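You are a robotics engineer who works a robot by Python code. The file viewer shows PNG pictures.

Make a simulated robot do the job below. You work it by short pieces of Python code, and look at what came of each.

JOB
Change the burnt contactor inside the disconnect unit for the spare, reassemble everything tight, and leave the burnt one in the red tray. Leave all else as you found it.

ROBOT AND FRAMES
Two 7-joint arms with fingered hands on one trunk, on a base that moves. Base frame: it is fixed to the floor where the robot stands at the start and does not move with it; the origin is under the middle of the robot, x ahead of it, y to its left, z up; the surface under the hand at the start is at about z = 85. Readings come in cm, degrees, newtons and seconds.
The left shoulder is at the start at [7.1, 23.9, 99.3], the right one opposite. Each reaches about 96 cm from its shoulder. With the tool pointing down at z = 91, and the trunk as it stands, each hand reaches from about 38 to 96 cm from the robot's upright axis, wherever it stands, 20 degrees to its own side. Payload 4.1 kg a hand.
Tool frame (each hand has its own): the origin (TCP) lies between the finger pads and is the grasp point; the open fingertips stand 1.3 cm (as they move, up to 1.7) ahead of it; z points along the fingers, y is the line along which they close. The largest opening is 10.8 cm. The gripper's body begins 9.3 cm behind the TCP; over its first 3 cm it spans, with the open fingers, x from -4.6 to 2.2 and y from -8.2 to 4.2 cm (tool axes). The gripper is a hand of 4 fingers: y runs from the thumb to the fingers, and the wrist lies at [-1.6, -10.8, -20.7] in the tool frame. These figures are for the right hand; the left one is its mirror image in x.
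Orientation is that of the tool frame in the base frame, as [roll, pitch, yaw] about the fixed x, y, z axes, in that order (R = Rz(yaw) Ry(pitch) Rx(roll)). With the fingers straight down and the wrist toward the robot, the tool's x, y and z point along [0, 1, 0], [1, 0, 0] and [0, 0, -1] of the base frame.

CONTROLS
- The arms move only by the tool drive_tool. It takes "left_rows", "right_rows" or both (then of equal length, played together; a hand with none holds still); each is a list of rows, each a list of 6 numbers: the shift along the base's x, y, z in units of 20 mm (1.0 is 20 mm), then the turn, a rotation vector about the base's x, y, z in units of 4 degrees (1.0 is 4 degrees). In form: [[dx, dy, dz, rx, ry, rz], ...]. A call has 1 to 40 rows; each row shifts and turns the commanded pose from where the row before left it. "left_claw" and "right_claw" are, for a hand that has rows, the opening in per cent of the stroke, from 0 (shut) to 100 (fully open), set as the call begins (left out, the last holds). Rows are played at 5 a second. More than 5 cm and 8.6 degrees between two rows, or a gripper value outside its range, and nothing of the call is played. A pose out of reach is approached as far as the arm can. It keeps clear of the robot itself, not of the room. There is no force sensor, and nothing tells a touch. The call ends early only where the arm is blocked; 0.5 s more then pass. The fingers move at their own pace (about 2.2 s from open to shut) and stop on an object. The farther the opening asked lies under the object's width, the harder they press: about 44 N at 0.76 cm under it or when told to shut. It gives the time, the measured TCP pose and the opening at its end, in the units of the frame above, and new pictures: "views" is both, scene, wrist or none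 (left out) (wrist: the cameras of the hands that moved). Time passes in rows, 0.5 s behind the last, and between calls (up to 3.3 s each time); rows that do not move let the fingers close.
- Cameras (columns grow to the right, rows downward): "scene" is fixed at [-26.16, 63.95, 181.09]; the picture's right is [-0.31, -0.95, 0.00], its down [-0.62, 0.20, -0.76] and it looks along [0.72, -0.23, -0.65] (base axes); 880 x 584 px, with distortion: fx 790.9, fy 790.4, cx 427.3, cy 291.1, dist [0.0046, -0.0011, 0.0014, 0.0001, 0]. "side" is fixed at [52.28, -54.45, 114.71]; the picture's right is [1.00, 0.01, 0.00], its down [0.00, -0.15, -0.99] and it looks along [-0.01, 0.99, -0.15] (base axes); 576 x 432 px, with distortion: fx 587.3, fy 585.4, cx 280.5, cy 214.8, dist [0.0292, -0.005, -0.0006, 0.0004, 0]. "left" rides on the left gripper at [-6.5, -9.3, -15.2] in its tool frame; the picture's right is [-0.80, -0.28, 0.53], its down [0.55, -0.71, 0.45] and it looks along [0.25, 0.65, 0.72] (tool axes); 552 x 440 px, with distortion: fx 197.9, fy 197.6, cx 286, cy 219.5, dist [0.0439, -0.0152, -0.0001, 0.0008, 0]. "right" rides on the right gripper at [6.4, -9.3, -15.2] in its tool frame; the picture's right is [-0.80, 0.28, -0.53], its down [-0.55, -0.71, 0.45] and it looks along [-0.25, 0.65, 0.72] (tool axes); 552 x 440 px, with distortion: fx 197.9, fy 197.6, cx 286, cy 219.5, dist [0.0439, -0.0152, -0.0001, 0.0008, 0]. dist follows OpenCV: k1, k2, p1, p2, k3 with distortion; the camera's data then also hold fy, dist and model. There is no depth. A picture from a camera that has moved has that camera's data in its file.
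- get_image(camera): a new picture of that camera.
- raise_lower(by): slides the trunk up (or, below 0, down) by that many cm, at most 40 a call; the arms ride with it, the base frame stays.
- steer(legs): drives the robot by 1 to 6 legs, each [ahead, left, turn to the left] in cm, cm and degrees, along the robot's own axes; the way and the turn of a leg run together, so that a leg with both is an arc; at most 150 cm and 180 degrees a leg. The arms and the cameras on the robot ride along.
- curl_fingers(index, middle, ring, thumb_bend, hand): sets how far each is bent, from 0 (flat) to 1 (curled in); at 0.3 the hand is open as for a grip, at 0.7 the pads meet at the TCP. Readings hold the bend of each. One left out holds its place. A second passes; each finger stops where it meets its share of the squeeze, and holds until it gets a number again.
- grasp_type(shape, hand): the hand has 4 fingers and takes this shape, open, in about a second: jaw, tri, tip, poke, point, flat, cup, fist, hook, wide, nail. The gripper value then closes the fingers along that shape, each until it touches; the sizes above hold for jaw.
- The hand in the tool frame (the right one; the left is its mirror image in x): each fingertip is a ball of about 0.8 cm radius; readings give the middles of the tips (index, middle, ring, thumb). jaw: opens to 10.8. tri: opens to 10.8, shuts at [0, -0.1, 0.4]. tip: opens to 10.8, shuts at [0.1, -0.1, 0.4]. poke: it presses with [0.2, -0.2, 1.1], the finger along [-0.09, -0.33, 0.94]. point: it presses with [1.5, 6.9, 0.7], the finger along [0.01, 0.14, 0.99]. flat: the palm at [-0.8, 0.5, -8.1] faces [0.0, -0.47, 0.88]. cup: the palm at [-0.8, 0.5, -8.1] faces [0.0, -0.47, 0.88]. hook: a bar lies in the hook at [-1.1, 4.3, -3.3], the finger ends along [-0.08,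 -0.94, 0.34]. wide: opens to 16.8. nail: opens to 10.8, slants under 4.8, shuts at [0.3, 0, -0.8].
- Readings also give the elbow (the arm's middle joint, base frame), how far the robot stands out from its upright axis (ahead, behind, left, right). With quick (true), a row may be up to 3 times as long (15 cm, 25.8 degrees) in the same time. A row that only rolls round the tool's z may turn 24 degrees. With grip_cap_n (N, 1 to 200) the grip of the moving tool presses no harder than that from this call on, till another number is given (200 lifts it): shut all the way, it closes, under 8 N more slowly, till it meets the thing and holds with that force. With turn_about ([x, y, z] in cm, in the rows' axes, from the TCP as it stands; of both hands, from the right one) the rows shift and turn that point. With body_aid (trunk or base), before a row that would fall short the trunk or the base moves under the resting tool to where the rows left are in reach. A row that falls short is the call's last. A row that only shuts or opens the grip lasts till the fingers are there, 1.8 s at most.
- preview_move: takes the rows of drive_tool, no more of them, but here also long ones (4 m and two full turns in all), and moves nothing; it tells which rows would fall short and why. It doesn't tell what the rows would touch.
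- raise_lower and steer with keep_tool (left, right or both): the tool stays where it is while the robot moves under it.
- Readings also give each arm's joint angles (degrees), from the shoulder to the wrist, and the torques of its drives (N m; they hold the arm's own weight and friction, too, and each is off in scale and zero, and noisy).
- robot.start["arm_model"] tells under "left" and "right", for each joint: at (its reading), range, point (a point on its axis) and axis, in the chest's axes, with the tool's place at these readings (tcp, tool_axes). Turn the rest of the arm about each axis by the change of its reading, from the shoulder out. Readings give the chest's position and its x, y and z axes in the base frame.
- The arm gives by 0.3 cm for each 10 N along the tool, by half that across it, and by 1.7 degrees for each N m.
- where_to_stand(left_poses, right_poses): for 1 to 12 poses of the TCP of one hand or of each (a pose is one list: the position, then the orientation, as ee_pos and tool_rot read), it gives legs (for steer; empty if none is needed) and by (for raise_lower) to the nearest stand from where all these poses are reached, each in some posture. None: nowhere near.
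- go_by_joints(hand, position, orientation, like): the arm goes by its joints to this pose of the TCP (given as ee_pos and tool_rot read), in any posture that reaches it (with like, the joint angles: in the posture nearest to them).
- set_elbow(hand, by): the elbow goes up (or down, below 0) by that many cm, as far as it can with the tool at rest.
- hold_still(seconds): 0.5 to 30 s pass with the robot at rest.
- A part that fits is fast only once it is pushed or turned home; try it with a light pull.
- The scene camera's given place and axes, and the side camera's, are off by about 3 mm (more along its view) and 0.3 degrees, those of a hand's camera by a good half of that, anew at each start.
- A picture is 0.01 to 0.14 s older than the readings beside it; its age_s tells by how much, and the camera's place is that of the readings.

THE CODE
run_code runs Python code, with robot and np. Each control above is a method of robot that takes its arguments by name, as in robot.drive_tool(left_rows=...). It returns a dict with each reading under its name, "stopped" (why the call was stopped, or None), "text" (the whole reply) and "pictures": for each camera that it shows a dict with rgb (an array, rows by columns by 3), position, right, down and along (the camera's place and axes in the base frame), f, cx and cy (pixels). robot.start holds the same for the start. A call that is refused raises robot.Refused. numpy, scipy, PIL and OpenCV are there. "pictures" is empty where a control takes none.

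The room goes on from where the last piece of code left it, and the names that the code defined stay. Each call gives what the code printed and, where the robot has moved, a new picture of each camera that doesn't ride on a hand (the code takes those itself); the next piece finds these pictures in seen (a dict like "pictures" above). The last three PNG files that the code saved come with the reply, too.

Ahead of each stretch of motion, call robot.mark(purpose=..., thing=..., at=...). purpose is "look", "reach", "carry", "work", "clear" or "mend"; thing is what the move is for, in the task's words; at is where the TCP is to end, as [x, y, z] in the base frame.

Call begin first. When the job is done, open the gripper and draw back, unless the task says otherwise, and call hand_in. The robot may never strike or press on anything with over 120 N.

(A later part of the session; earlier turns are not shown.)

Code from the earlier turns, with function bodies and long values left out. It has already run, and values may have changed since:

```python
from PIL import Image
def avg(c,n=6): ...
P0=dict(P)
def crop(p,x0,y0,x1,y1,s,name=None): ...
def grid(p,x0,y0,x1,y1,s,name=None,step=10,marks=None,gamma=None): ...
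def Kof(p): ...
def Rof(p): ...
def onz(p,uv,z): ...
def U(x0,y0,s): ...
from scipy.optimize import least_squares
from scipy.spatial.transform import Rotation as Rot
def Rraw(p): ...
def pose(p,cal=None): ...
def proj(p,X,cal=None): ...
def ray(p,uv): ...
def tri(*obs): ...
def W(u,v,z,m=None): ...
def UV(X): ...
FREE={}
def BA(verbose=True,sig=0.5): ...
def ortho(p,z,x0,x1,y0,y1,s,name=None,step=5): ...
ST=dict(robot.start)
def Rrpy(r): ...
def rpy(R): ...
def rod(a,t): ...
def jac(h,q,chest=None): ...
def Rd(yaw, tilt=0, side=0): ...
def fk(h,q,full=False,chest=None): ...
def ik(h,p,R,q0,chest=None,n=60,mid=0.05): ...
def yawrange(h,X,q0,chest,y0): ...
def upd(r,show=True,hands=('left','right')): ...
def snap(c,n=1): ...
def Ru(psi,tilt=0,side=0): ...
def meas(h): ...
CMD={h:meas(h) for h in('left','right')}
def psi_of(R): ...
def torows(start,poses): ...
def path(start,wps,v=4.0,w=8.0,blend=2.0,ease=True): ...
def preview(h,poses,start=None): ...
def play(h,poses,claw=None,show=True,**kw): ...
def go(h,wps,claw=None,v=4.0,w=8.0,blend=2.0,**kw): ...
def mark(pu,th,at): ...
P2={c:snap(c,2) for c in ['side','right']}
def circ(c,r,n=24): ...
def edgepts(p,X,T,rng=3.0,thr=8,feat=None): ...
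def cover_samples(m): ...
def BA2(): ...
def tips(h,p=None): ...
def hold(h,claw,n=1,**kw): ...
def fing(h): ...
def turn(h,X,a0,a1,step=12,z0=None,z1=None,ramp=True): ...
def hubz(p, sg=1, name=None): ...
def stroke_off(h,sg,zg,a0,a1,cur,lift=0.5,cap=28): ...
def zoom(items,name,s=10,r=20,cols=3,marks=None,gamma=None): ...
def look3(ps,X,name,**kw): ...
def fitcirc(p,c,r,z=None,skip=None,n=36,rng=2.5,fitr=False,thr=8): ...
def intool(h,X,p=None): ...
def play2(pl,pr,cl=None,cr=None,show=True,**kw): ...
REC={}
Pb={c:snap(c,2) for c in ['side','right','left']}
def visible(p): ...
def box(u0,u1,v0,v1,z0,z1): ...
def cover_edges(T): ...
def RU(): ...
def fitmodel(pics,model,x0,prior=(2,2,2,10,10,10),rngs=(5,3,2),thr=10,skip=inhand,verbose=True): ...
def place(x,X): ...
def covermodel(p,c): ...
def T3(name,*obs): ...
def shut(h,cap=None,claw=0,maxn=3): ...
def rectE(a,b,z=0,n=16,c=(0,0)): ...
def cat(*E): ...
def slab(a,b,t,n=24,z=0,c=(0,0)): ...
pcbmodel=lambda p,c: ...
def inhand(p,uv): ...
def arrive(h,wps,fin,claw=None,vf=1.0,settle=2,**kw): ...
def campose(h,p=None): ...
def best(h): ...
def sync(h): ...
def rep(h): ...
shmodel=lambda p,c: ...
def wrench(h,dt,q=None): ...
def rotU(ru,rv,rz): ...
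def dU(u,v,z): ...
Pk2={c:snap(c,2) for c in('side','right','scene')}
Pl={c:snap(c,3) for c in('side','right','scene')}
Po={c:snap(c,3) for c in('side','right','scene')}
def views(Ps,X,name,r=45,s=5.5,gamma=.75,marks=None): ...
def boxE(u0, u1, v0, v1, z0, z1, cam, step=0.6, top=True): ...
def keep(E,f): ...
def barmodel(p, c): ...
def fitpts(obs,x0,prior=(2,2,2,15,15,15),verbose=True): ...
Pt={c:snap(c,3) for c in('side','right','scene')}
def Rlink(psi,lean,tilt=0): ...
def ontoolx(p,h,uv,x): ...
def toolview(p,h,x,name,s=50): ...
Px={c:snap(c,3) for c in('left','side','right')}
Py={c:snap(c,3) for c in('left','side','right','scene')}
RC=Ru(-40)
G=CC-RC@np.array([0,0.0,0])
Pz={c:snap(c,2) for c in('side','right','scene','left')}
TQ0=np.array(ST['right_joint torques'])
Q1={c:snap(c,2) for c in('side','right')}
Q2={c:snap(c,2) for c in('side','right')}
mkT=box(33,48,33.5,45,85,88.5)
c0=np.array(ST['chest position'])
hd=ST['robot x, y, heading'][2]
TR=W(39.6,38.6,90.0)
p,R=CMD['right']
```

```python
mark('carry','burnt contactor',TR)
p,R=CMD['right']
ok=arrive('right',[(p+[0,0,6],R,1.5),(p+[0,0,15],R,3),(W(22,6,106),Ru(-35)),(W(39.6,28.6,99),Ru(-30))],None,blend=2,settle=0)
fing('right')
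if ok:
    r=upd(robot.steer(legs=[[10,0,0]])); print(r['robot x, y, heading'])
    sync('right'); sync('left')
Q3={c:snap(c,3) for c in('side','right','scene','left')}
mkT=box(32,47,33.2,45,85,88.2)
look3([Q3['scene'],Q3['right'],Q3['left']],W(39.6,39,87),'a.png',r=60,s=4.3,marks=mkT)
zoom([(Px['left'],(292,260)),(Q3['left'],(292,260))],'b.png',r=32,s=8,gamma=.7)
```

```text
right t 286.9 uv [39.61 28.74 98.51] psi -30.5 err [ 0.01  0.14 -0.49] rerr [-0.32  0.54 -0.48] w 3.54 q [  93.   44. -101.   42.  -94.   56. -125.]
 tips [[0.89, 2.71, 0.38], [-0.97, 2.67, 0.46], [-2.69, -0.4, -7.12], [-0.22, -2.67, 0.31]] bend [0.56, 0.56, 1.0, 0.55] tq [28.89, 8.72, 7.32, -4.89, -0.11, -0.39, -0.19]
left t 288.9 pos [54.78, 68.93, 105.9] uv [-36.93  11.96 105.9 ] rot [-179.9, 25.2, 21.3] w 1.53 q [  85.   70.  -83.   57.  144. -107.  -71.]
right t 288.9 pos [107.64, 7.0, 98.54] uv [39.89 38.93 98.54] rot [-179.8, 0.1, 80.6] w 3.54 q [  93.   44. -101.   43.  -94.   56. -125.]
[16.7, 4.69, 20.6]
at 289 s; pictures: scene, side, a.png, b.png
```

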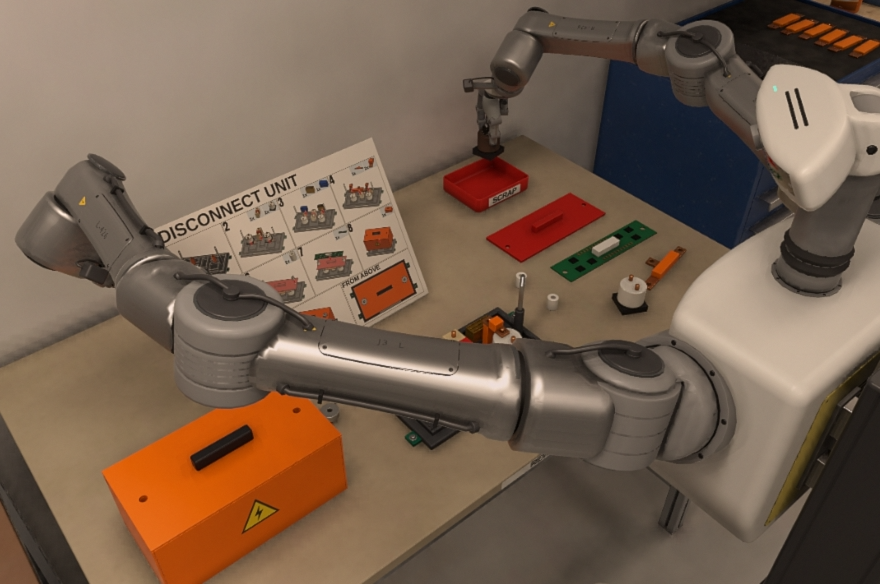

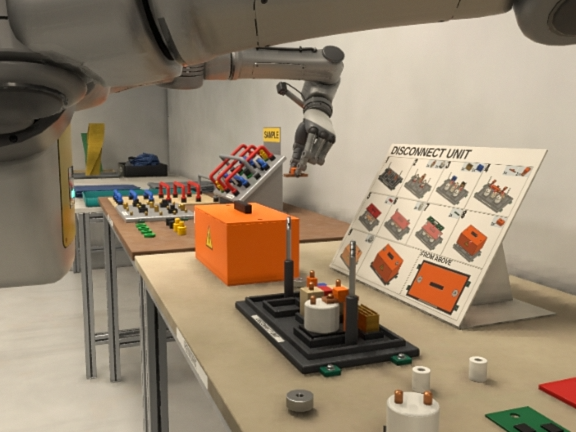

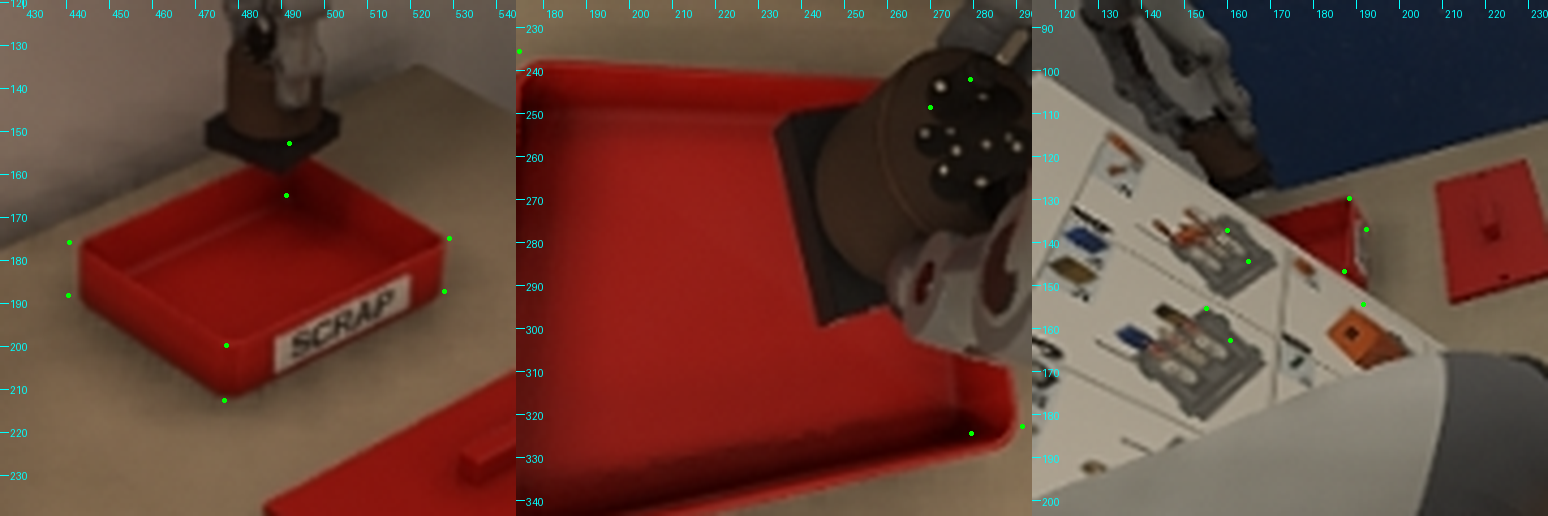

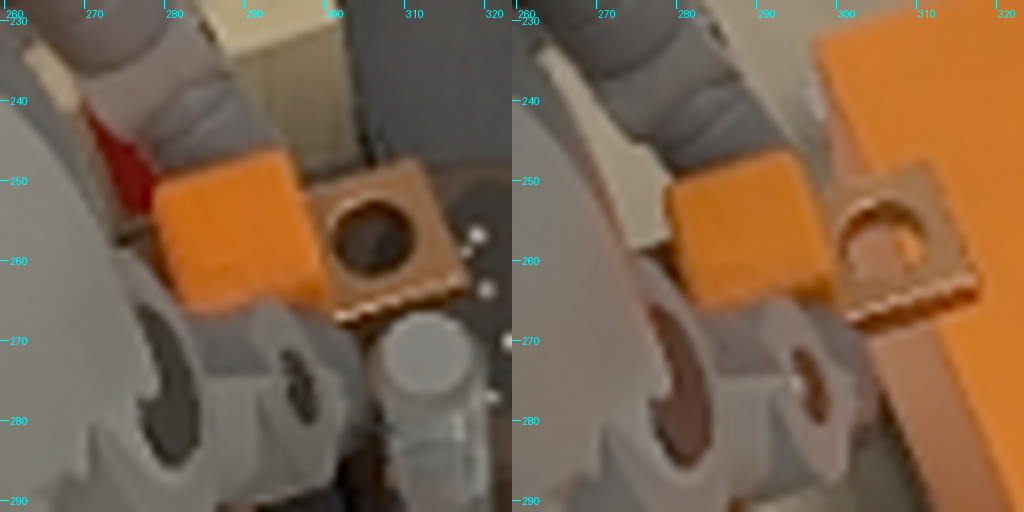

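```python
p,R=CMD['right']
arrive('right',[(W(39.7,38.9,92.5),R,2.0),(W(39.7,38.9,90.6),R,1.0)],None,settle=0,blend=1)
TQ0=np.array(ST['right_joint torques'])
p,R=CMD['right']; z=UV(best('right')[0])[2]
go('right',[(p+[0,0,89.85-z],R)],v=0.3,blend=0); print(wrench('right',np.array(ST['right_joint torques'])-TQ0)[0])
Q4={c:snap(c,2) for c in('right','scene')}
look3([Q4['scene'],Q4['right']],W(39.6,39,87),'a.png',r=60,s=5,gamma=.7)
```

```text
right t 290.7 uv [39.51 39.12 90.87] psi -30.6 err [-0.19  0.22  0.27] rerr [-0.02  0.01 -0.04] w 3.54 q [  87.   40. -102.   39.  -96.   51. -122.]
right t 292.0 uv [39.5  39.03 89.97] psi -30.6 err [-0.2   0.13  0.39] rerr [ 0.01 -0.14 -0.03] w 3.56 q [  86.   39. -102.   39.  -97.   50. -122.]
[-0.49 -0.13 -8.42]
at 292 s; pictures: scene, side, a.png
```

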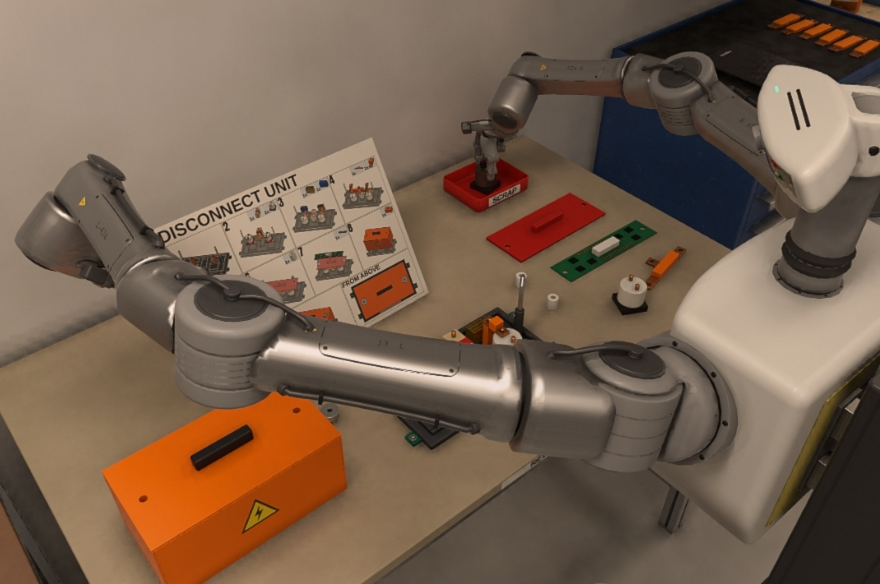

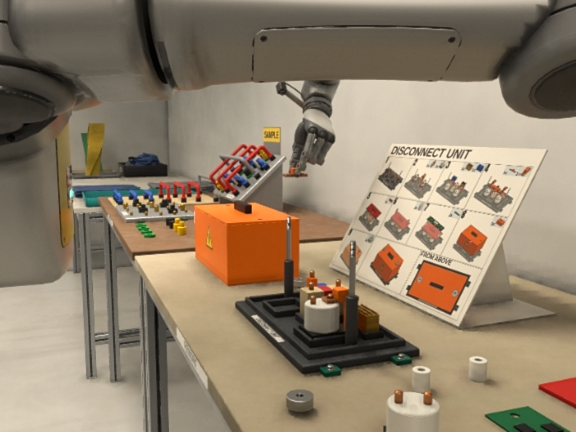

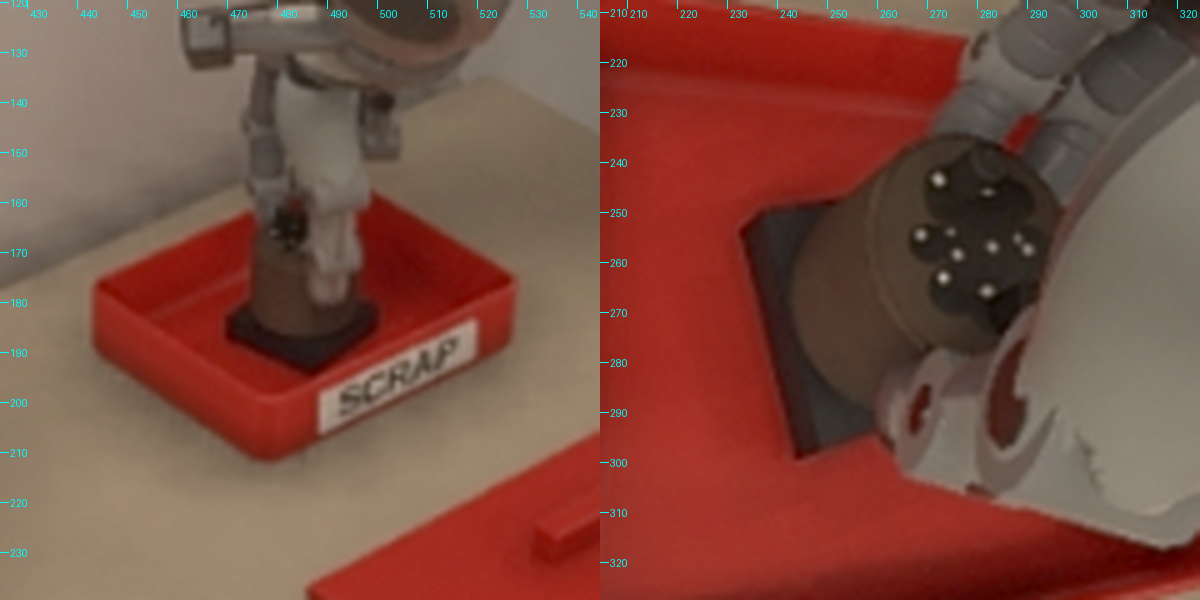

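```python
mark('clear','burnt contactor',W(39.6,28.6,99))
hold('right',58,n=3)
p,R=CMD['right']
go('right',[(p+[0,0,8.5],R)],v=2.5,blend=1)
r=upd(robot.steer(legs=[[-10,0,0.4]])); print(r['robot x, y, heading'])
sync('right'); sync('left')
Q5={c:snap(c,3) for c in('side','right','scene','left')}
print(UV(FREE['pinNear']),UV(FREE['pinFar']))
SPc=(FREE['pinNear']+FREE['pinFar'])/2
look3([Q5['scene'],Q5['side'],P0['right'],Pb['right'],P2['right'],Pk2['right']],SPc-[0,0,2],'a.png',r=30,s=8,gamma=.8)
```

```text
right t 294.1 uv [39.66 38.94 89.61] psi -30.5 err [-0.04  0.04  0.03] rerr [-0.08 -0.   -0.02] w 6.28 q [  86.   39. -102.   39.  -97.   50. -122.]
right t 295.8 uv [39.88 38.85 97.82] psi -30.6 err [ 0.18 -0.05 -0.26] rerr [-0.06  0.01 -0.03] w 6.28 q [  92.   44. -101.   43.  -95.   56. -124.]
left t 297.6 pos [44.84, 65.68, 105.77] uv [-37.49   1.51 105.77] rot [180.0, 25.2, 21.8] w 1.48 q [  85.   70.  -83.   56.  144. -107.  -71.]
right t 297.6 pos [98.1, 4.24, 97.75] uv [39.03 29.03 97.75] rot [-179.6, 0.3, 81.0] w 6.28 q [  92.   44. -101.   43.  -95.   56. -124.]
[6.8, 1.24, 21.4]
[33.41 -6.84 90.85] [34.54 -4.49 90.84]
at 298 s; pictures: scene, side, a.png
```

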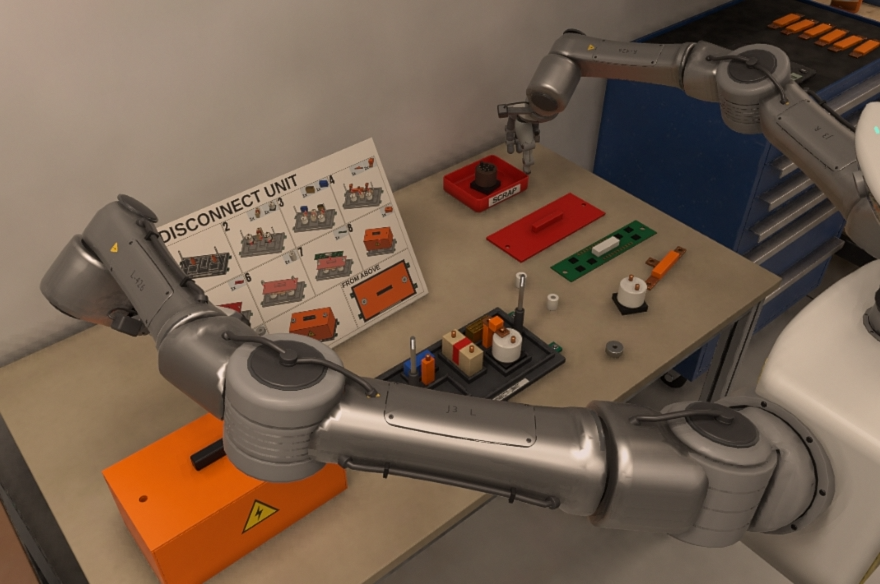

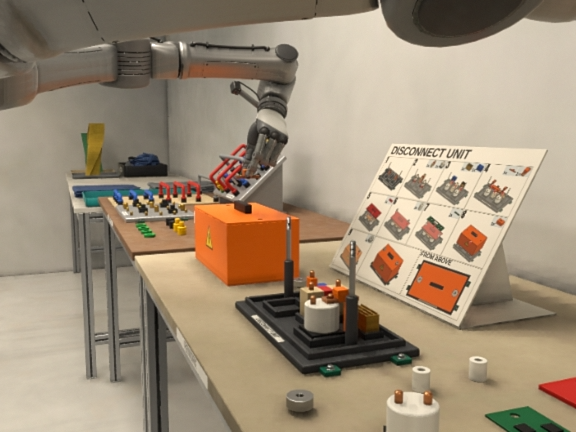

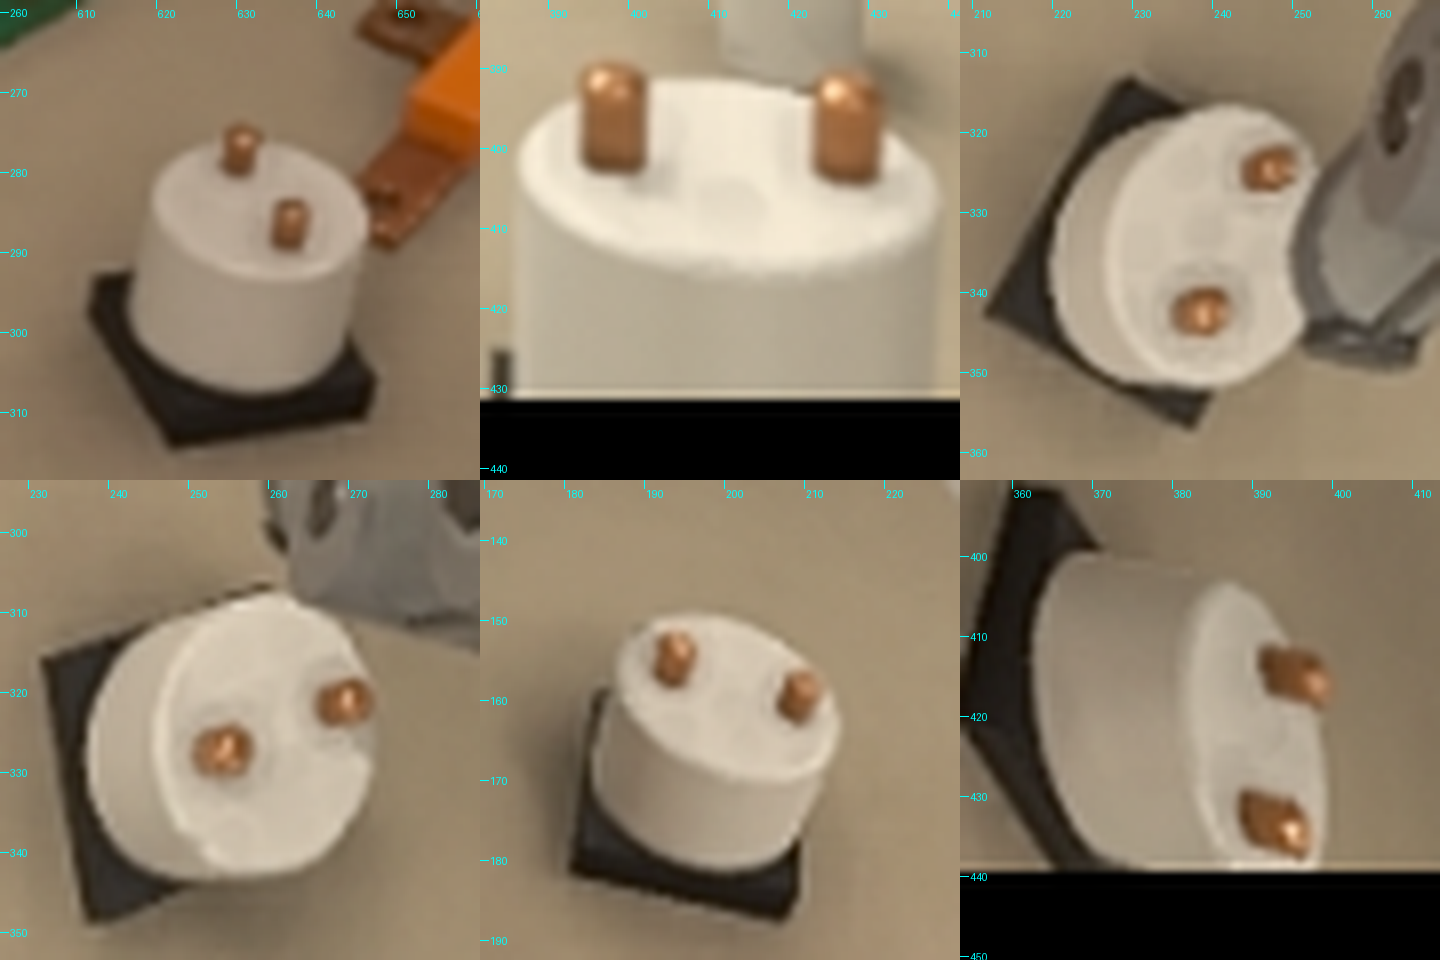

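```python
CD=dict(a=2.42,hf=1.2,R=2.24,H=5.0)
def conmodel(p,c,d=None):
    d=d or CD; a,hf,R,H=d['a'],d['hf'],d['R'],d['H']
    X,T=boxE(-a,a,-a,a,0,hf,c,step=.35,top=False)
    def hidden(x):
        for t in np.linspace(0.002,.4,60):
            y=x+t*(c-x)
            if hf<y[2]<H and np.hypot(y[0],y[1])<R+.2: return True
        return False
    m=np.array([not hidden(x) for x in X]); X,T=X[m],T[m]
    an=np.linspace(0,2*np.pi,40,endpoint=False); Dn=np.c_[np.cos(an),np.sin(an),0*an]; Tn=np.c_[-np.sin(an),np.cos(an),0*an]
    ch=c[:2]/np.linalg.norm(c[:2]); near=Dn[:,:2]@ch>R/np.linalg.norm(c[:2])+.1; far=Dn[:,:2]@ch<R/np.linalg.norm(c[:2])-.1
    E=[(X,T),(R*Dn[near]+[0,0,hf],Tn[near]),((R-.04)*Dn[far]+[0,0,H-.04],Tn[far])]
    dist=np.linalg.norm(c[:2])
    if dist>R*1.5:
        al=np.arccos(R/dist); b=np.arctan2(c[1],c[0]); zs=np.linspace(hf+.5,H-.5,6)
        for s in(-1,1): E.append((np.c_[np.full(6,R*np.cos(b+s*al)),np.full(6,R*np.sin(b+s*al)),zs],np.tile([0,0,1.],(6,1))))
    return cat(*E)
sp=[Q5['scene'],Q5['side'],P0['right'],Pb['right'],P2['right']]
for p in sp:
    if p['cam']=='right': print(fitmodel([p],conmodel,[33.98,-5.67,85,0,0,-25.7],prior=(2,2,.02,.1,.1,10),rngs=(2,1.5),verbose=False))
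xsp=fitmodel(sp,conmodel,[33.98,-5.67,85,0,0,-25.7],prior=(2,2,1,.3,.3,10),rngs=(2,1.5))
def showfit(pics,model,x,name,r=30,s=8,cols=3,gamma=.7,ctr=(0,0,2.5),extra=None):
    ims=[]; B=RU()@Rot.from_rotvec(np.radians(x[3:])).as_matrix()
    for p in pics:
        X,_=model(p,(pose(p)[0]-W(*x[:3]))@B); uv=proj(p,place(x,[ctr]))[0].round().astype(int); X=place(x,X)
        if extra is not None: X=np.vstack([X,extra])
        ims.append(grid(p,uv[0]-r,uv[1]-r,uv[0]+r,uv[1]+r,s,None,10,marks=proj(p,X),gamma=gamma))
    w=ims[0].width; out=Image.new('RGB',(w*min(cols,len(ims)),w*((len(ims)+cols-1)//cols)))
    for i,im in enumerate(ims): out.paste(im,((i%cols)*w,(i//cols)*w))
    out.save(name)
showfit(sp,conmodel,xsp,'a.png')
sock=np.vstack([box(-6.62-w,-6.62+w,-2.22-w,-2.22+w,87.0,87.0) for w in(2.55,2.92)])
look3([Q5['side'],Q5['scene'],Q5['left'],Pt['scene'],Po['right'],Q2['right']],W(-6.62,-2.22,87),'b.png',r=34,s=7,marks=sock,gamma=.5)
```

```text
[ 34.09  -5.65  85.     0.02  -0.02 -25.75]
[ 34.14  -5.72  85.     0.01  -0.02 -27.62]
[ 34.03  -5.72  84.99  -0.03   0.   -29.8 ]
fit [ 34.13  -5.67  84.96   0.8   -0.07 -26.16]  scene n85 med0.40 side n19 med0.15 right n73 med0.35 right n74 med0.24 right n73 med0.19
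at 298 s; pictures: a.png, b.png
```

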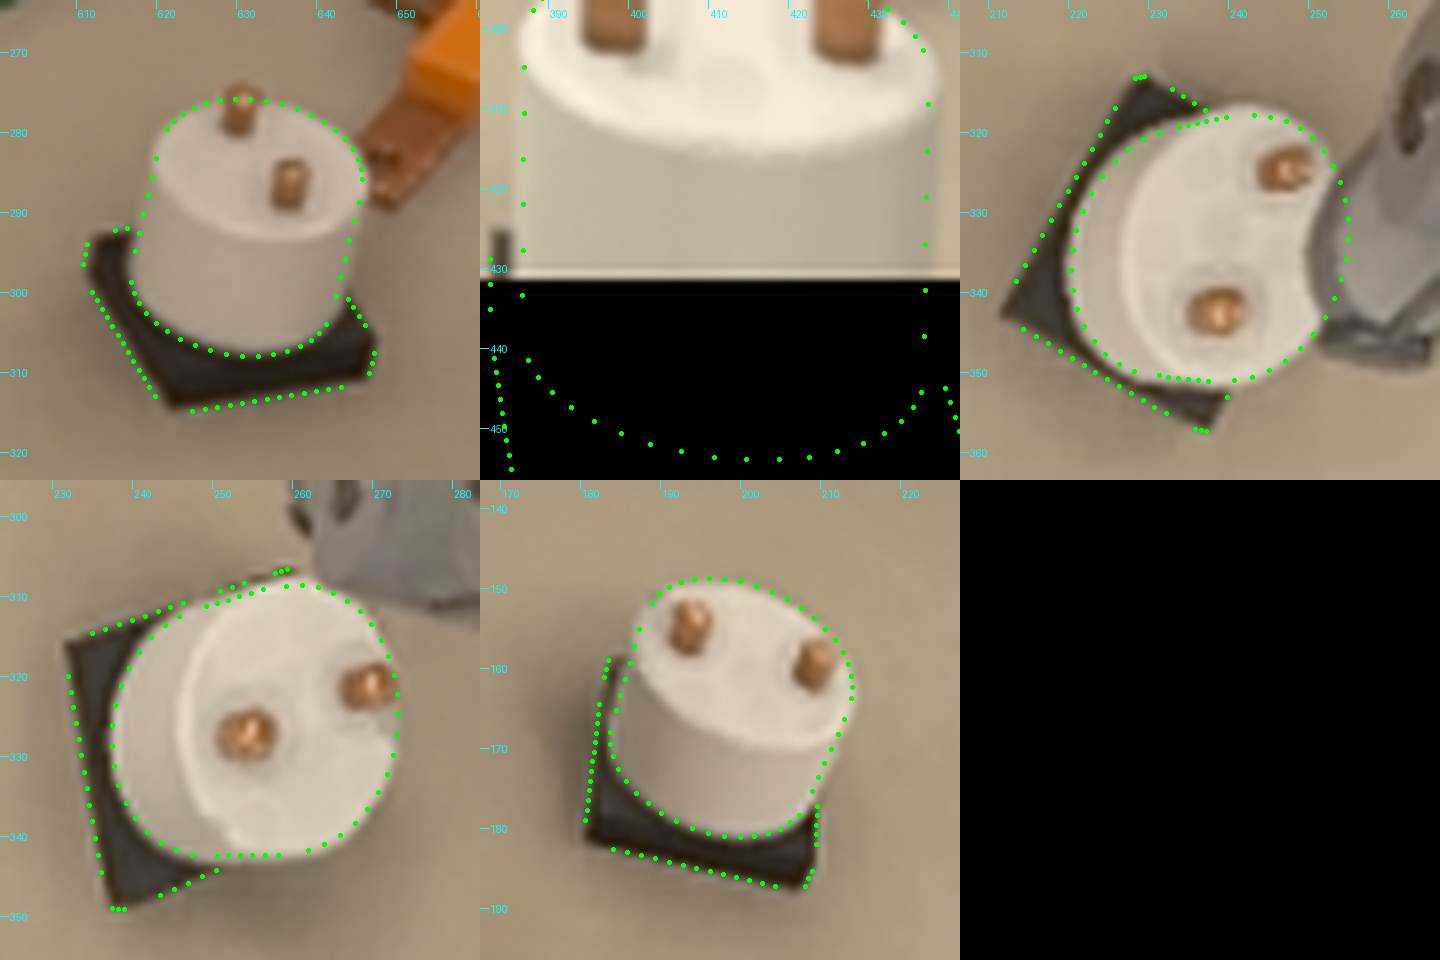

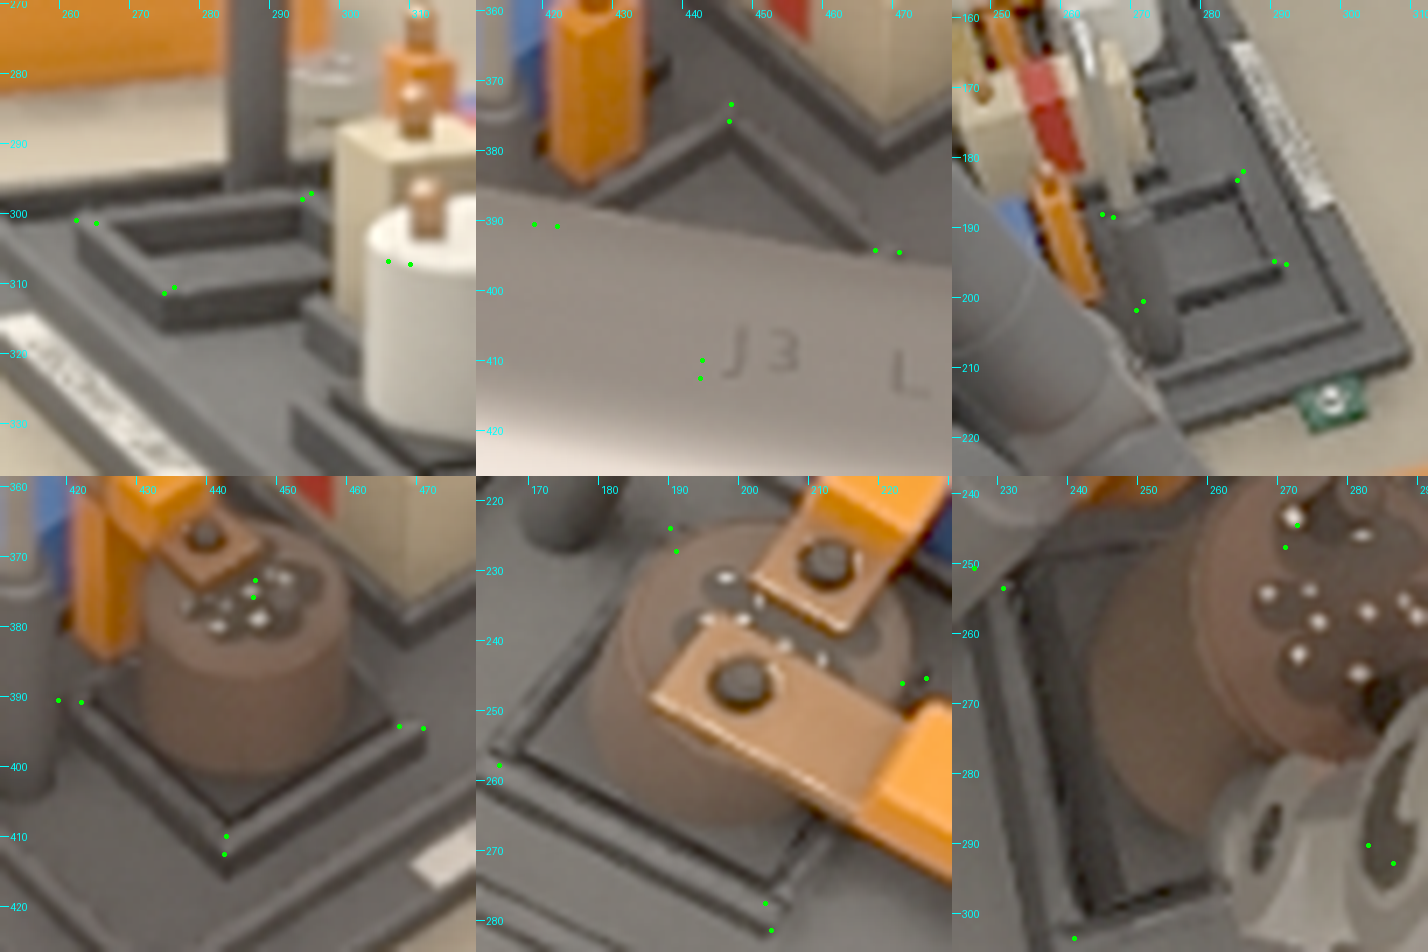

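```python
def fitdims(pics,modelf,d,x,prior,iters=3,rng=1.6):
    keys=list(d); x=np.array(x,float); d=dict(d)
    for it in range(iters):
        B=RU()@Rot.from_rotvec(np.radians(x[3:])).as_matrix(); o_=W(*x[:3]); obs=[]
        for p in pics:
            c=(pose(p)[0]-o_)@B; X,T=modelf(p,c,d)
            G_=[]
            for k in keys:
                d2=dict(d); d2[k]+=1e-5; X2,_=modelf(p,c,d2); G_.append((X2-X)/1e-5 if X2.shape==X.shape else 0*X)
            ob=[o for o in edgepts(p,o_+X@B.T,T@B.T,rng,10) if not inhand(p,o[1])]; I=[o[0] for o in ob]
            obs.append((p,X[I],np.array(G_)[:,I],np.array([o[1] for o in ob]),np.array([o[2] for o in ob])))
        n=len(keys)
        def res(y):
            r=[((proj(p,place(y[:6],X+np.tensordot(y[6:6+n],G_,1))+y[6+n+3*i:9+n+3*i])-U_)*N_).sum(1)/.4 for i,(p,X,G_,U_,N_) in enumerate(obs)]
            return np.concatenate(r+[(y[:6]-x)/np.array(prior),y[6:6+n]/.5,y[6+n:]/.06])
        o=least_squares(res,np.r_[x,np.zeros(n+3*len(pics))],loss='cauchy',f_scale=1); x=o.x[:6]
        for k,v in zip(keys,o.x[6:]): d[k]+=v
    print(x,{k:round(float(v),3) for k,v in d.items()},np.median(np.abs(o.fun))*.4)
    return x,d
xsp,d=fitdims(sp,conmodel,dict(a=2.36,hf=1.2,R=2.3,H=5.0),[34.1,-5.67,85,0,0,-26],(2,2,.02,.05,.05,10)); CD.update(d)
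showfit(sp,conmodel,xsp,'a.png')
def rel(p,h,x):
    # object pose in the tool frame, using only the camera mount
    T=campose(h,p); B=RU()@Rot.from_rotvec(np.radians(x[3:])).as_matrix()
    return (W(*x[:3])-T[0])@T[1],T[1].T@B
xr=fitmodel([Pt['scene'],Pt['side']],conmodel,[6.6,-2.22,86.15,0,0,0],prior=(2,2,1,.2,.2,10),rngs=(2,1.5))
xl=fitmodel([Pt['scene'],Pt['side'],Pz['right'],Px['left']],conmodel,[-6.62,-2.22,86.15,0,0,0],prior=(2,2,1,.2,.2,10),rngs=(2,1.5),thr=4)
xq=fitmodel([Q4['right']],conmodel,[39.5,39.05,85.3,0,0,9.5],prior=(2,2,.15,1,1,10),rngs=(3,2,1.5),thr=4)
o,Rr_=rel(Q4['right'],'right',xq); print(o,np.degrees(Rot.from_matrix(Ru(-40)@Rr_@RU().T).as_rotvec()))
showfit([Pz['right'],Px['left'],Pt['scene']],conmodel,xl,'b.png',r=40,s=6,gamma=.5)
showfit([Q4['right']],conmodel,xq,'c.png',r=42,s=8,gamma=.5)
```

```text
[ 34.1   -5.69  85.01   0.06   0.01 -26.49] {'a': 2.381, 'hf': 1.366, 'R': 2.336, 'H': 4.801} 0.08286555826419409
fit [ 6.62 -2.16 86.23 -0.04  0.04 -0.4 ]  scene n64 med0.08 side n57 med0.26
fit [-6.62 -2.31 86.23 -1.02 -0.83 -0.16]  scene n68 med0.27 side n50 med0.44 right n21 med0.52 left n44 med0.18
fit [39.49 39.12 85.47 -0.56  0.94 11.28]  right n43 med0.06
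[0.07 0.07 4.55] [0.89 0.83 1.85]
at 298 s; pictures: a.png, b.png, c.png
```

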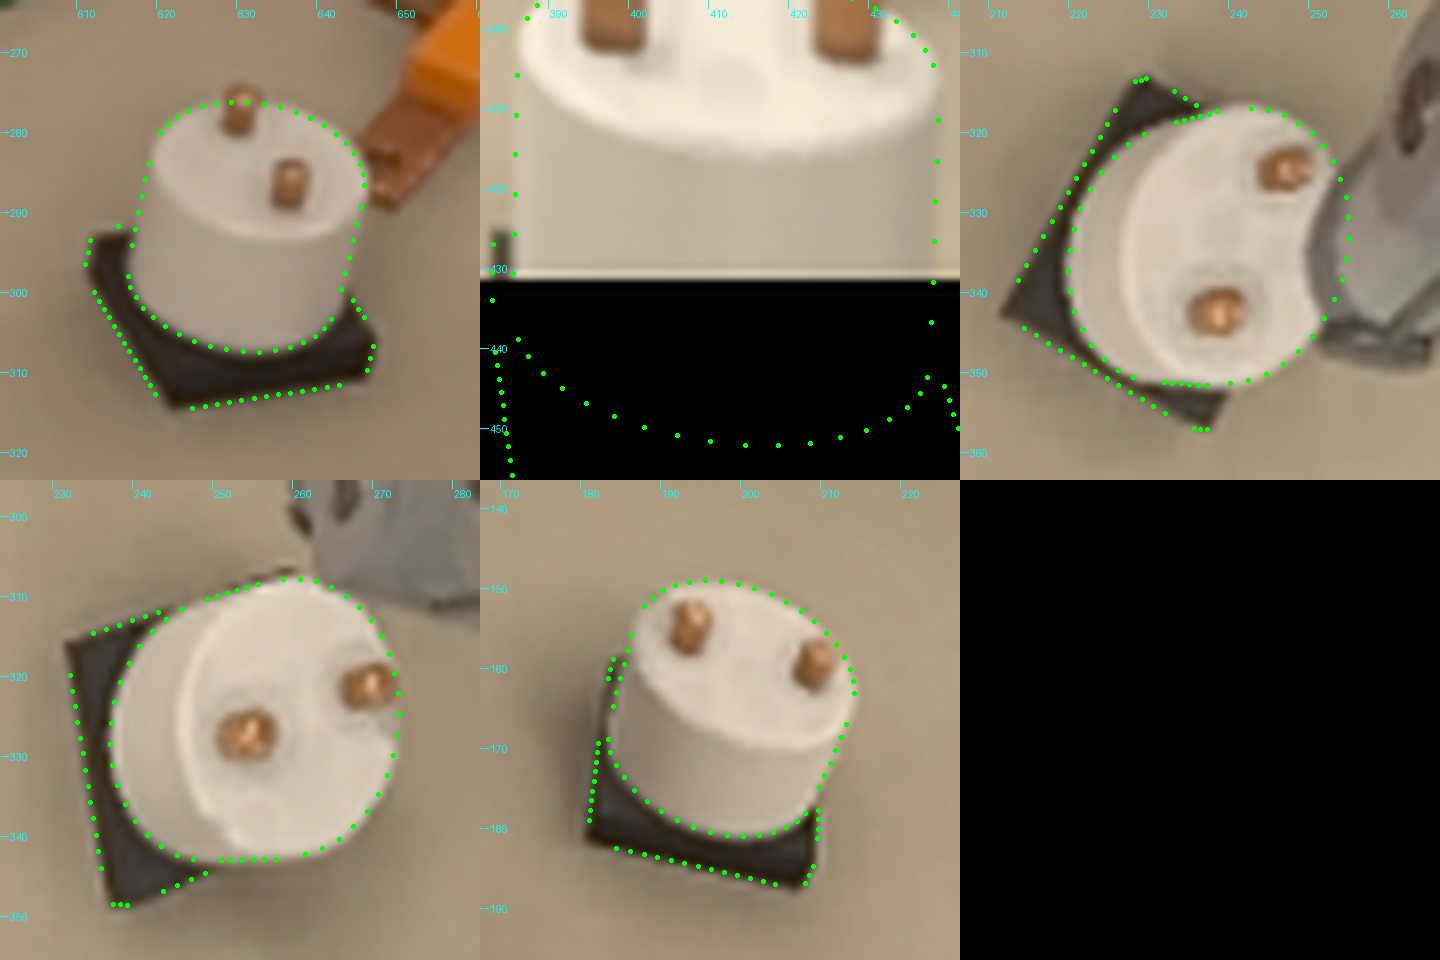

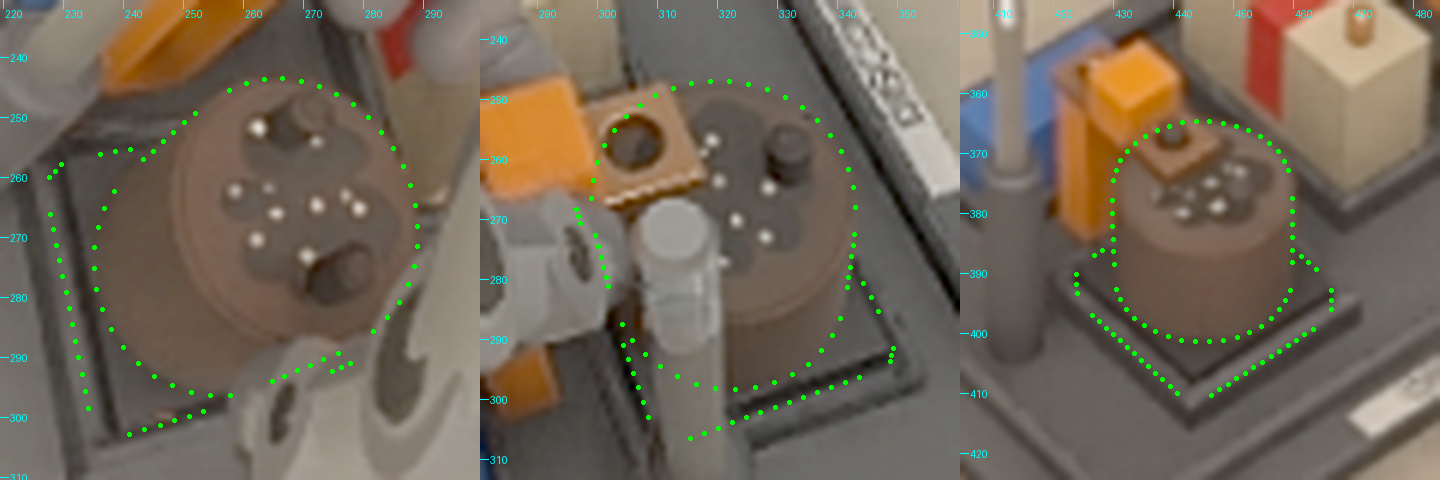

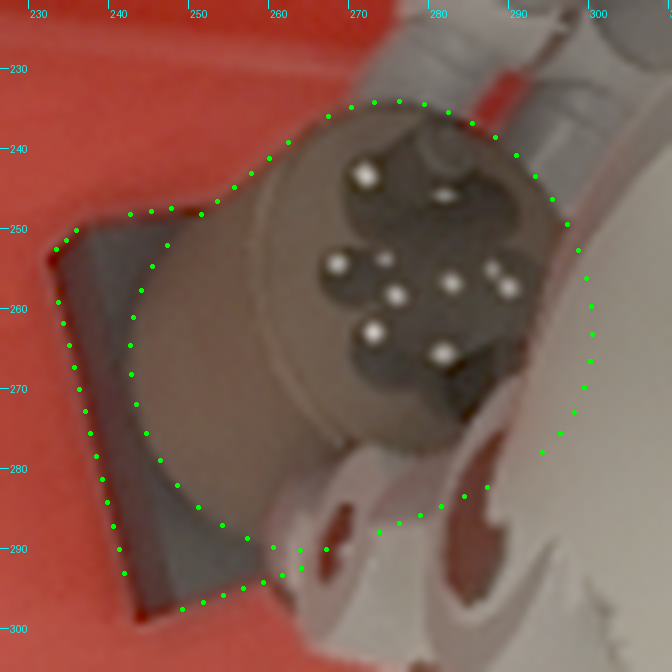

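```python
RS=Ru(-66.5); G=W(34.1,-5.69,89.57)-RS@np.array([0.03,0.03,0])
mark('reach','spare contactor',G)
arrive('right',[(W(35,-2,99),Ru(-60)),(G+[0,0,3.2],RS,2.2)],None,claw=56)
Q6={c:snap(c,2) for c in('right','side','scene')}
x=fitmodel([Q6['right']],conmodel,xsp,prior=(2,2,.02,.1,.1,10),rngs=(3,2,1.5))
showfit(list(Q6.values()),conmodel,x,'a.png',r=42,s=6,extra=tips('right'))
print(UV(campose('right',Q6['right'])[0]))
```

```text
right t 300.7 uv [34.13 -5.87 93.09] psi -66.2 err [ 0.04 -0.14  0.32] rerr [-0.03 -0.4   0.3 ] w 6.0 q [ 102.   56. -112.  117. -106.   87.  -32.]
fit [ 34.11  -5.68  85.01   0.06   0.03 -25.83]  right n56 med0.09
[34.05 -5.93 93.08]
at 301 s; pictures: scene, side, a.png
```

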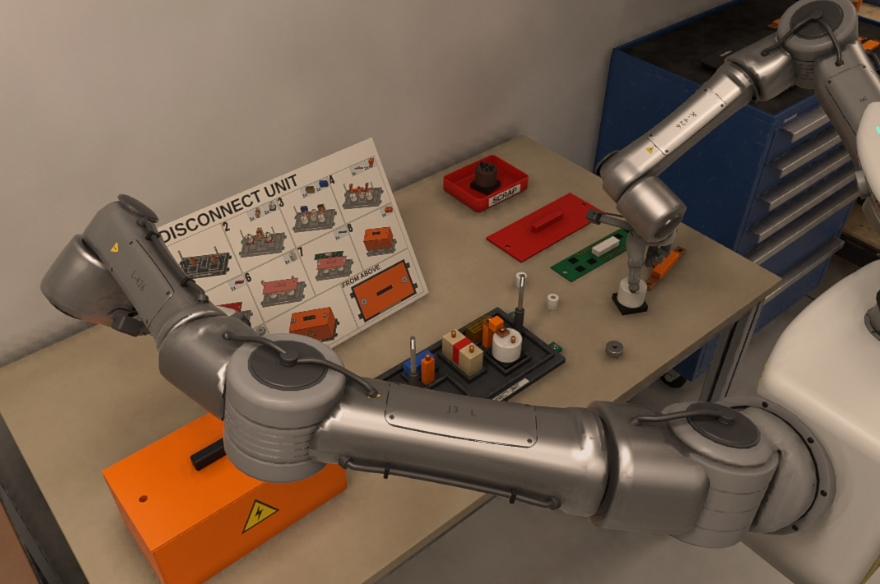

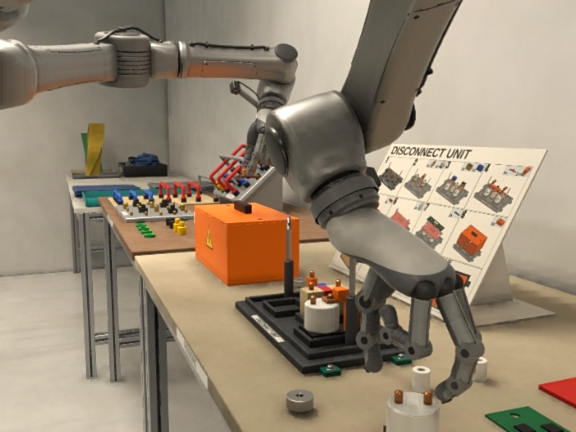

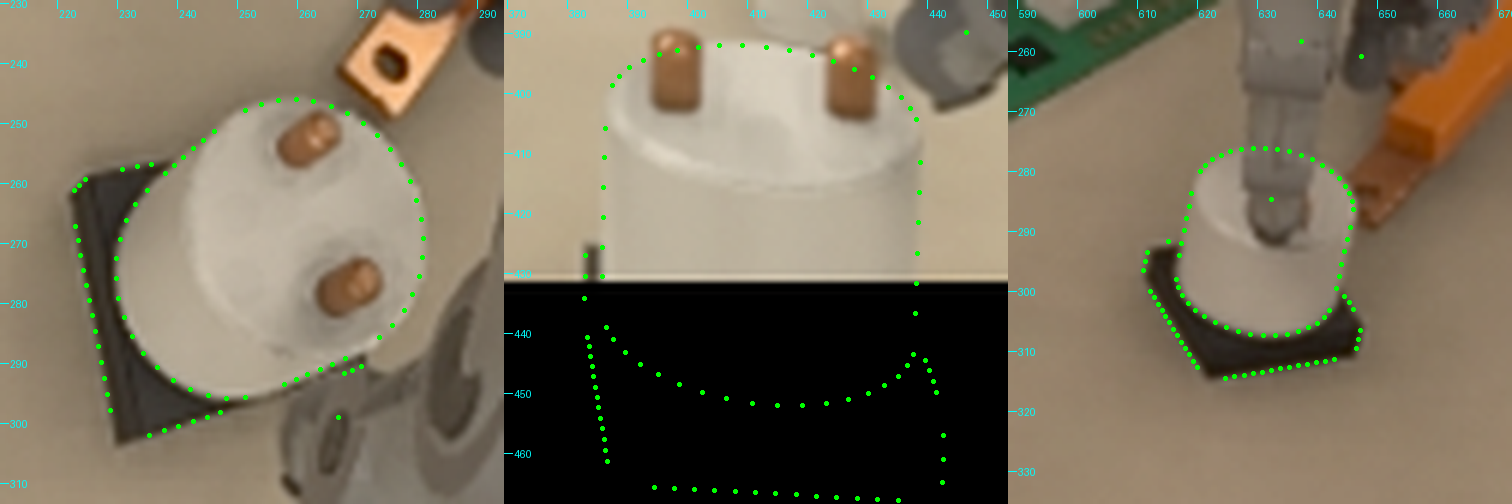

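```python
go('right',[(G+dU(0,.18,-.3),Ru(-66.5))],v=1.0,blend=1)
shut('right',25)
Q7=snap('right',2)
mark('carry','spare contactor',W(-6.6,-2.22,90.78))
p,R=CMD['right']; off=best('right')[0]-p
CC=W(-6.62,-2.25,90.8)
arrive('right',[(p+[0,0,6],R,2.0),(W(26,-5,104),Ru(-58)),(W(-3,-3,106),Ru(-42)),(CC+[0,0,11],RC,3),(CC+[0,0,6.5],RC,2.0)],None,blend=2)
fing('right')
Q8={c:snap(c,3) for c in('right','side','scene')}
t=UV(campose('right',Q8['right'])[0])
x=fitmodel([Q8['right'],Q8['side']],conmodel,[t[0],t[1],t[2]-4.55,0,0,0],prior=(2,2,.2,3,3,10),rngs=(3,2,1.5))
x1=fitmodel([Q8['right']],conmodel,x,prior=(2,2,.1,3,3,10),rngs=(2,1.5))
o,Rr_=rel(Q8['right'],'right',x); print(o)
showfit(list(Q8.values()),conmodel,x,'a.png',r=46,s=5.5,extra=sock,gamma=.6)
```

```text
right t 302.1 uv [34.11 -5.67 89.42] psi -66.2 err [ 0.03 -0.12  0.15] rerr [-0.08 -0.35  0.27] w 6.0 q [  98.   54. -112.  115. -109.   86.  -30.]
right t 303.8 uv [34.06 -5.66 89.34] psi -66.2 err [-0.02 -0.11  0.07] rerr [ 0.01 -0.4   0.29] w 3.59 q [  98.   54. -112.  115. -109.   86.  -30.]
 tips [[1.0, 2.59, 0.36], [-1.01, 2.49, 0.36], [-2.67, -0.66, -6.47], [-0.25, -2.95, 0.27]] bend [0.57, 0.57, 0.99, 0.55] tq [19.39, 5.01, 7.16, -1.64, -0.09, 1.08, -0.15]
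right t 309.5 uv [-6.43 -2.04 97.63] psi -40.0 err [0.19 0.21 0.33] rerr [ 0.35 -0.07  0.  ] w 3.46 q [112.   7. -97.  74. -94.  90. -52.]
 tips [[1.0, 2.59, 0.36], [-0.88, 2.62, 0.41], [-2.69, -0.51, -7.1], [-0.25, -2.8, 0.33]] bend [0.56, 0.57, 1.0, 0.55] tq [20.87, 11.0, 8.62, -4.45, -0.37, 0.94, -0.13]
fit [-6.5  -2.09 93.26  0.39  0.83  0.92]  right n35 med0.38 side n76 med0.21
fit [-6.61 -2.06 93.6  -0.85 -0.42  2.36]  right n40 med0.09
[-0.04 -0.09  4.34]
at 309 s; pictures: scene, side, a.png
```

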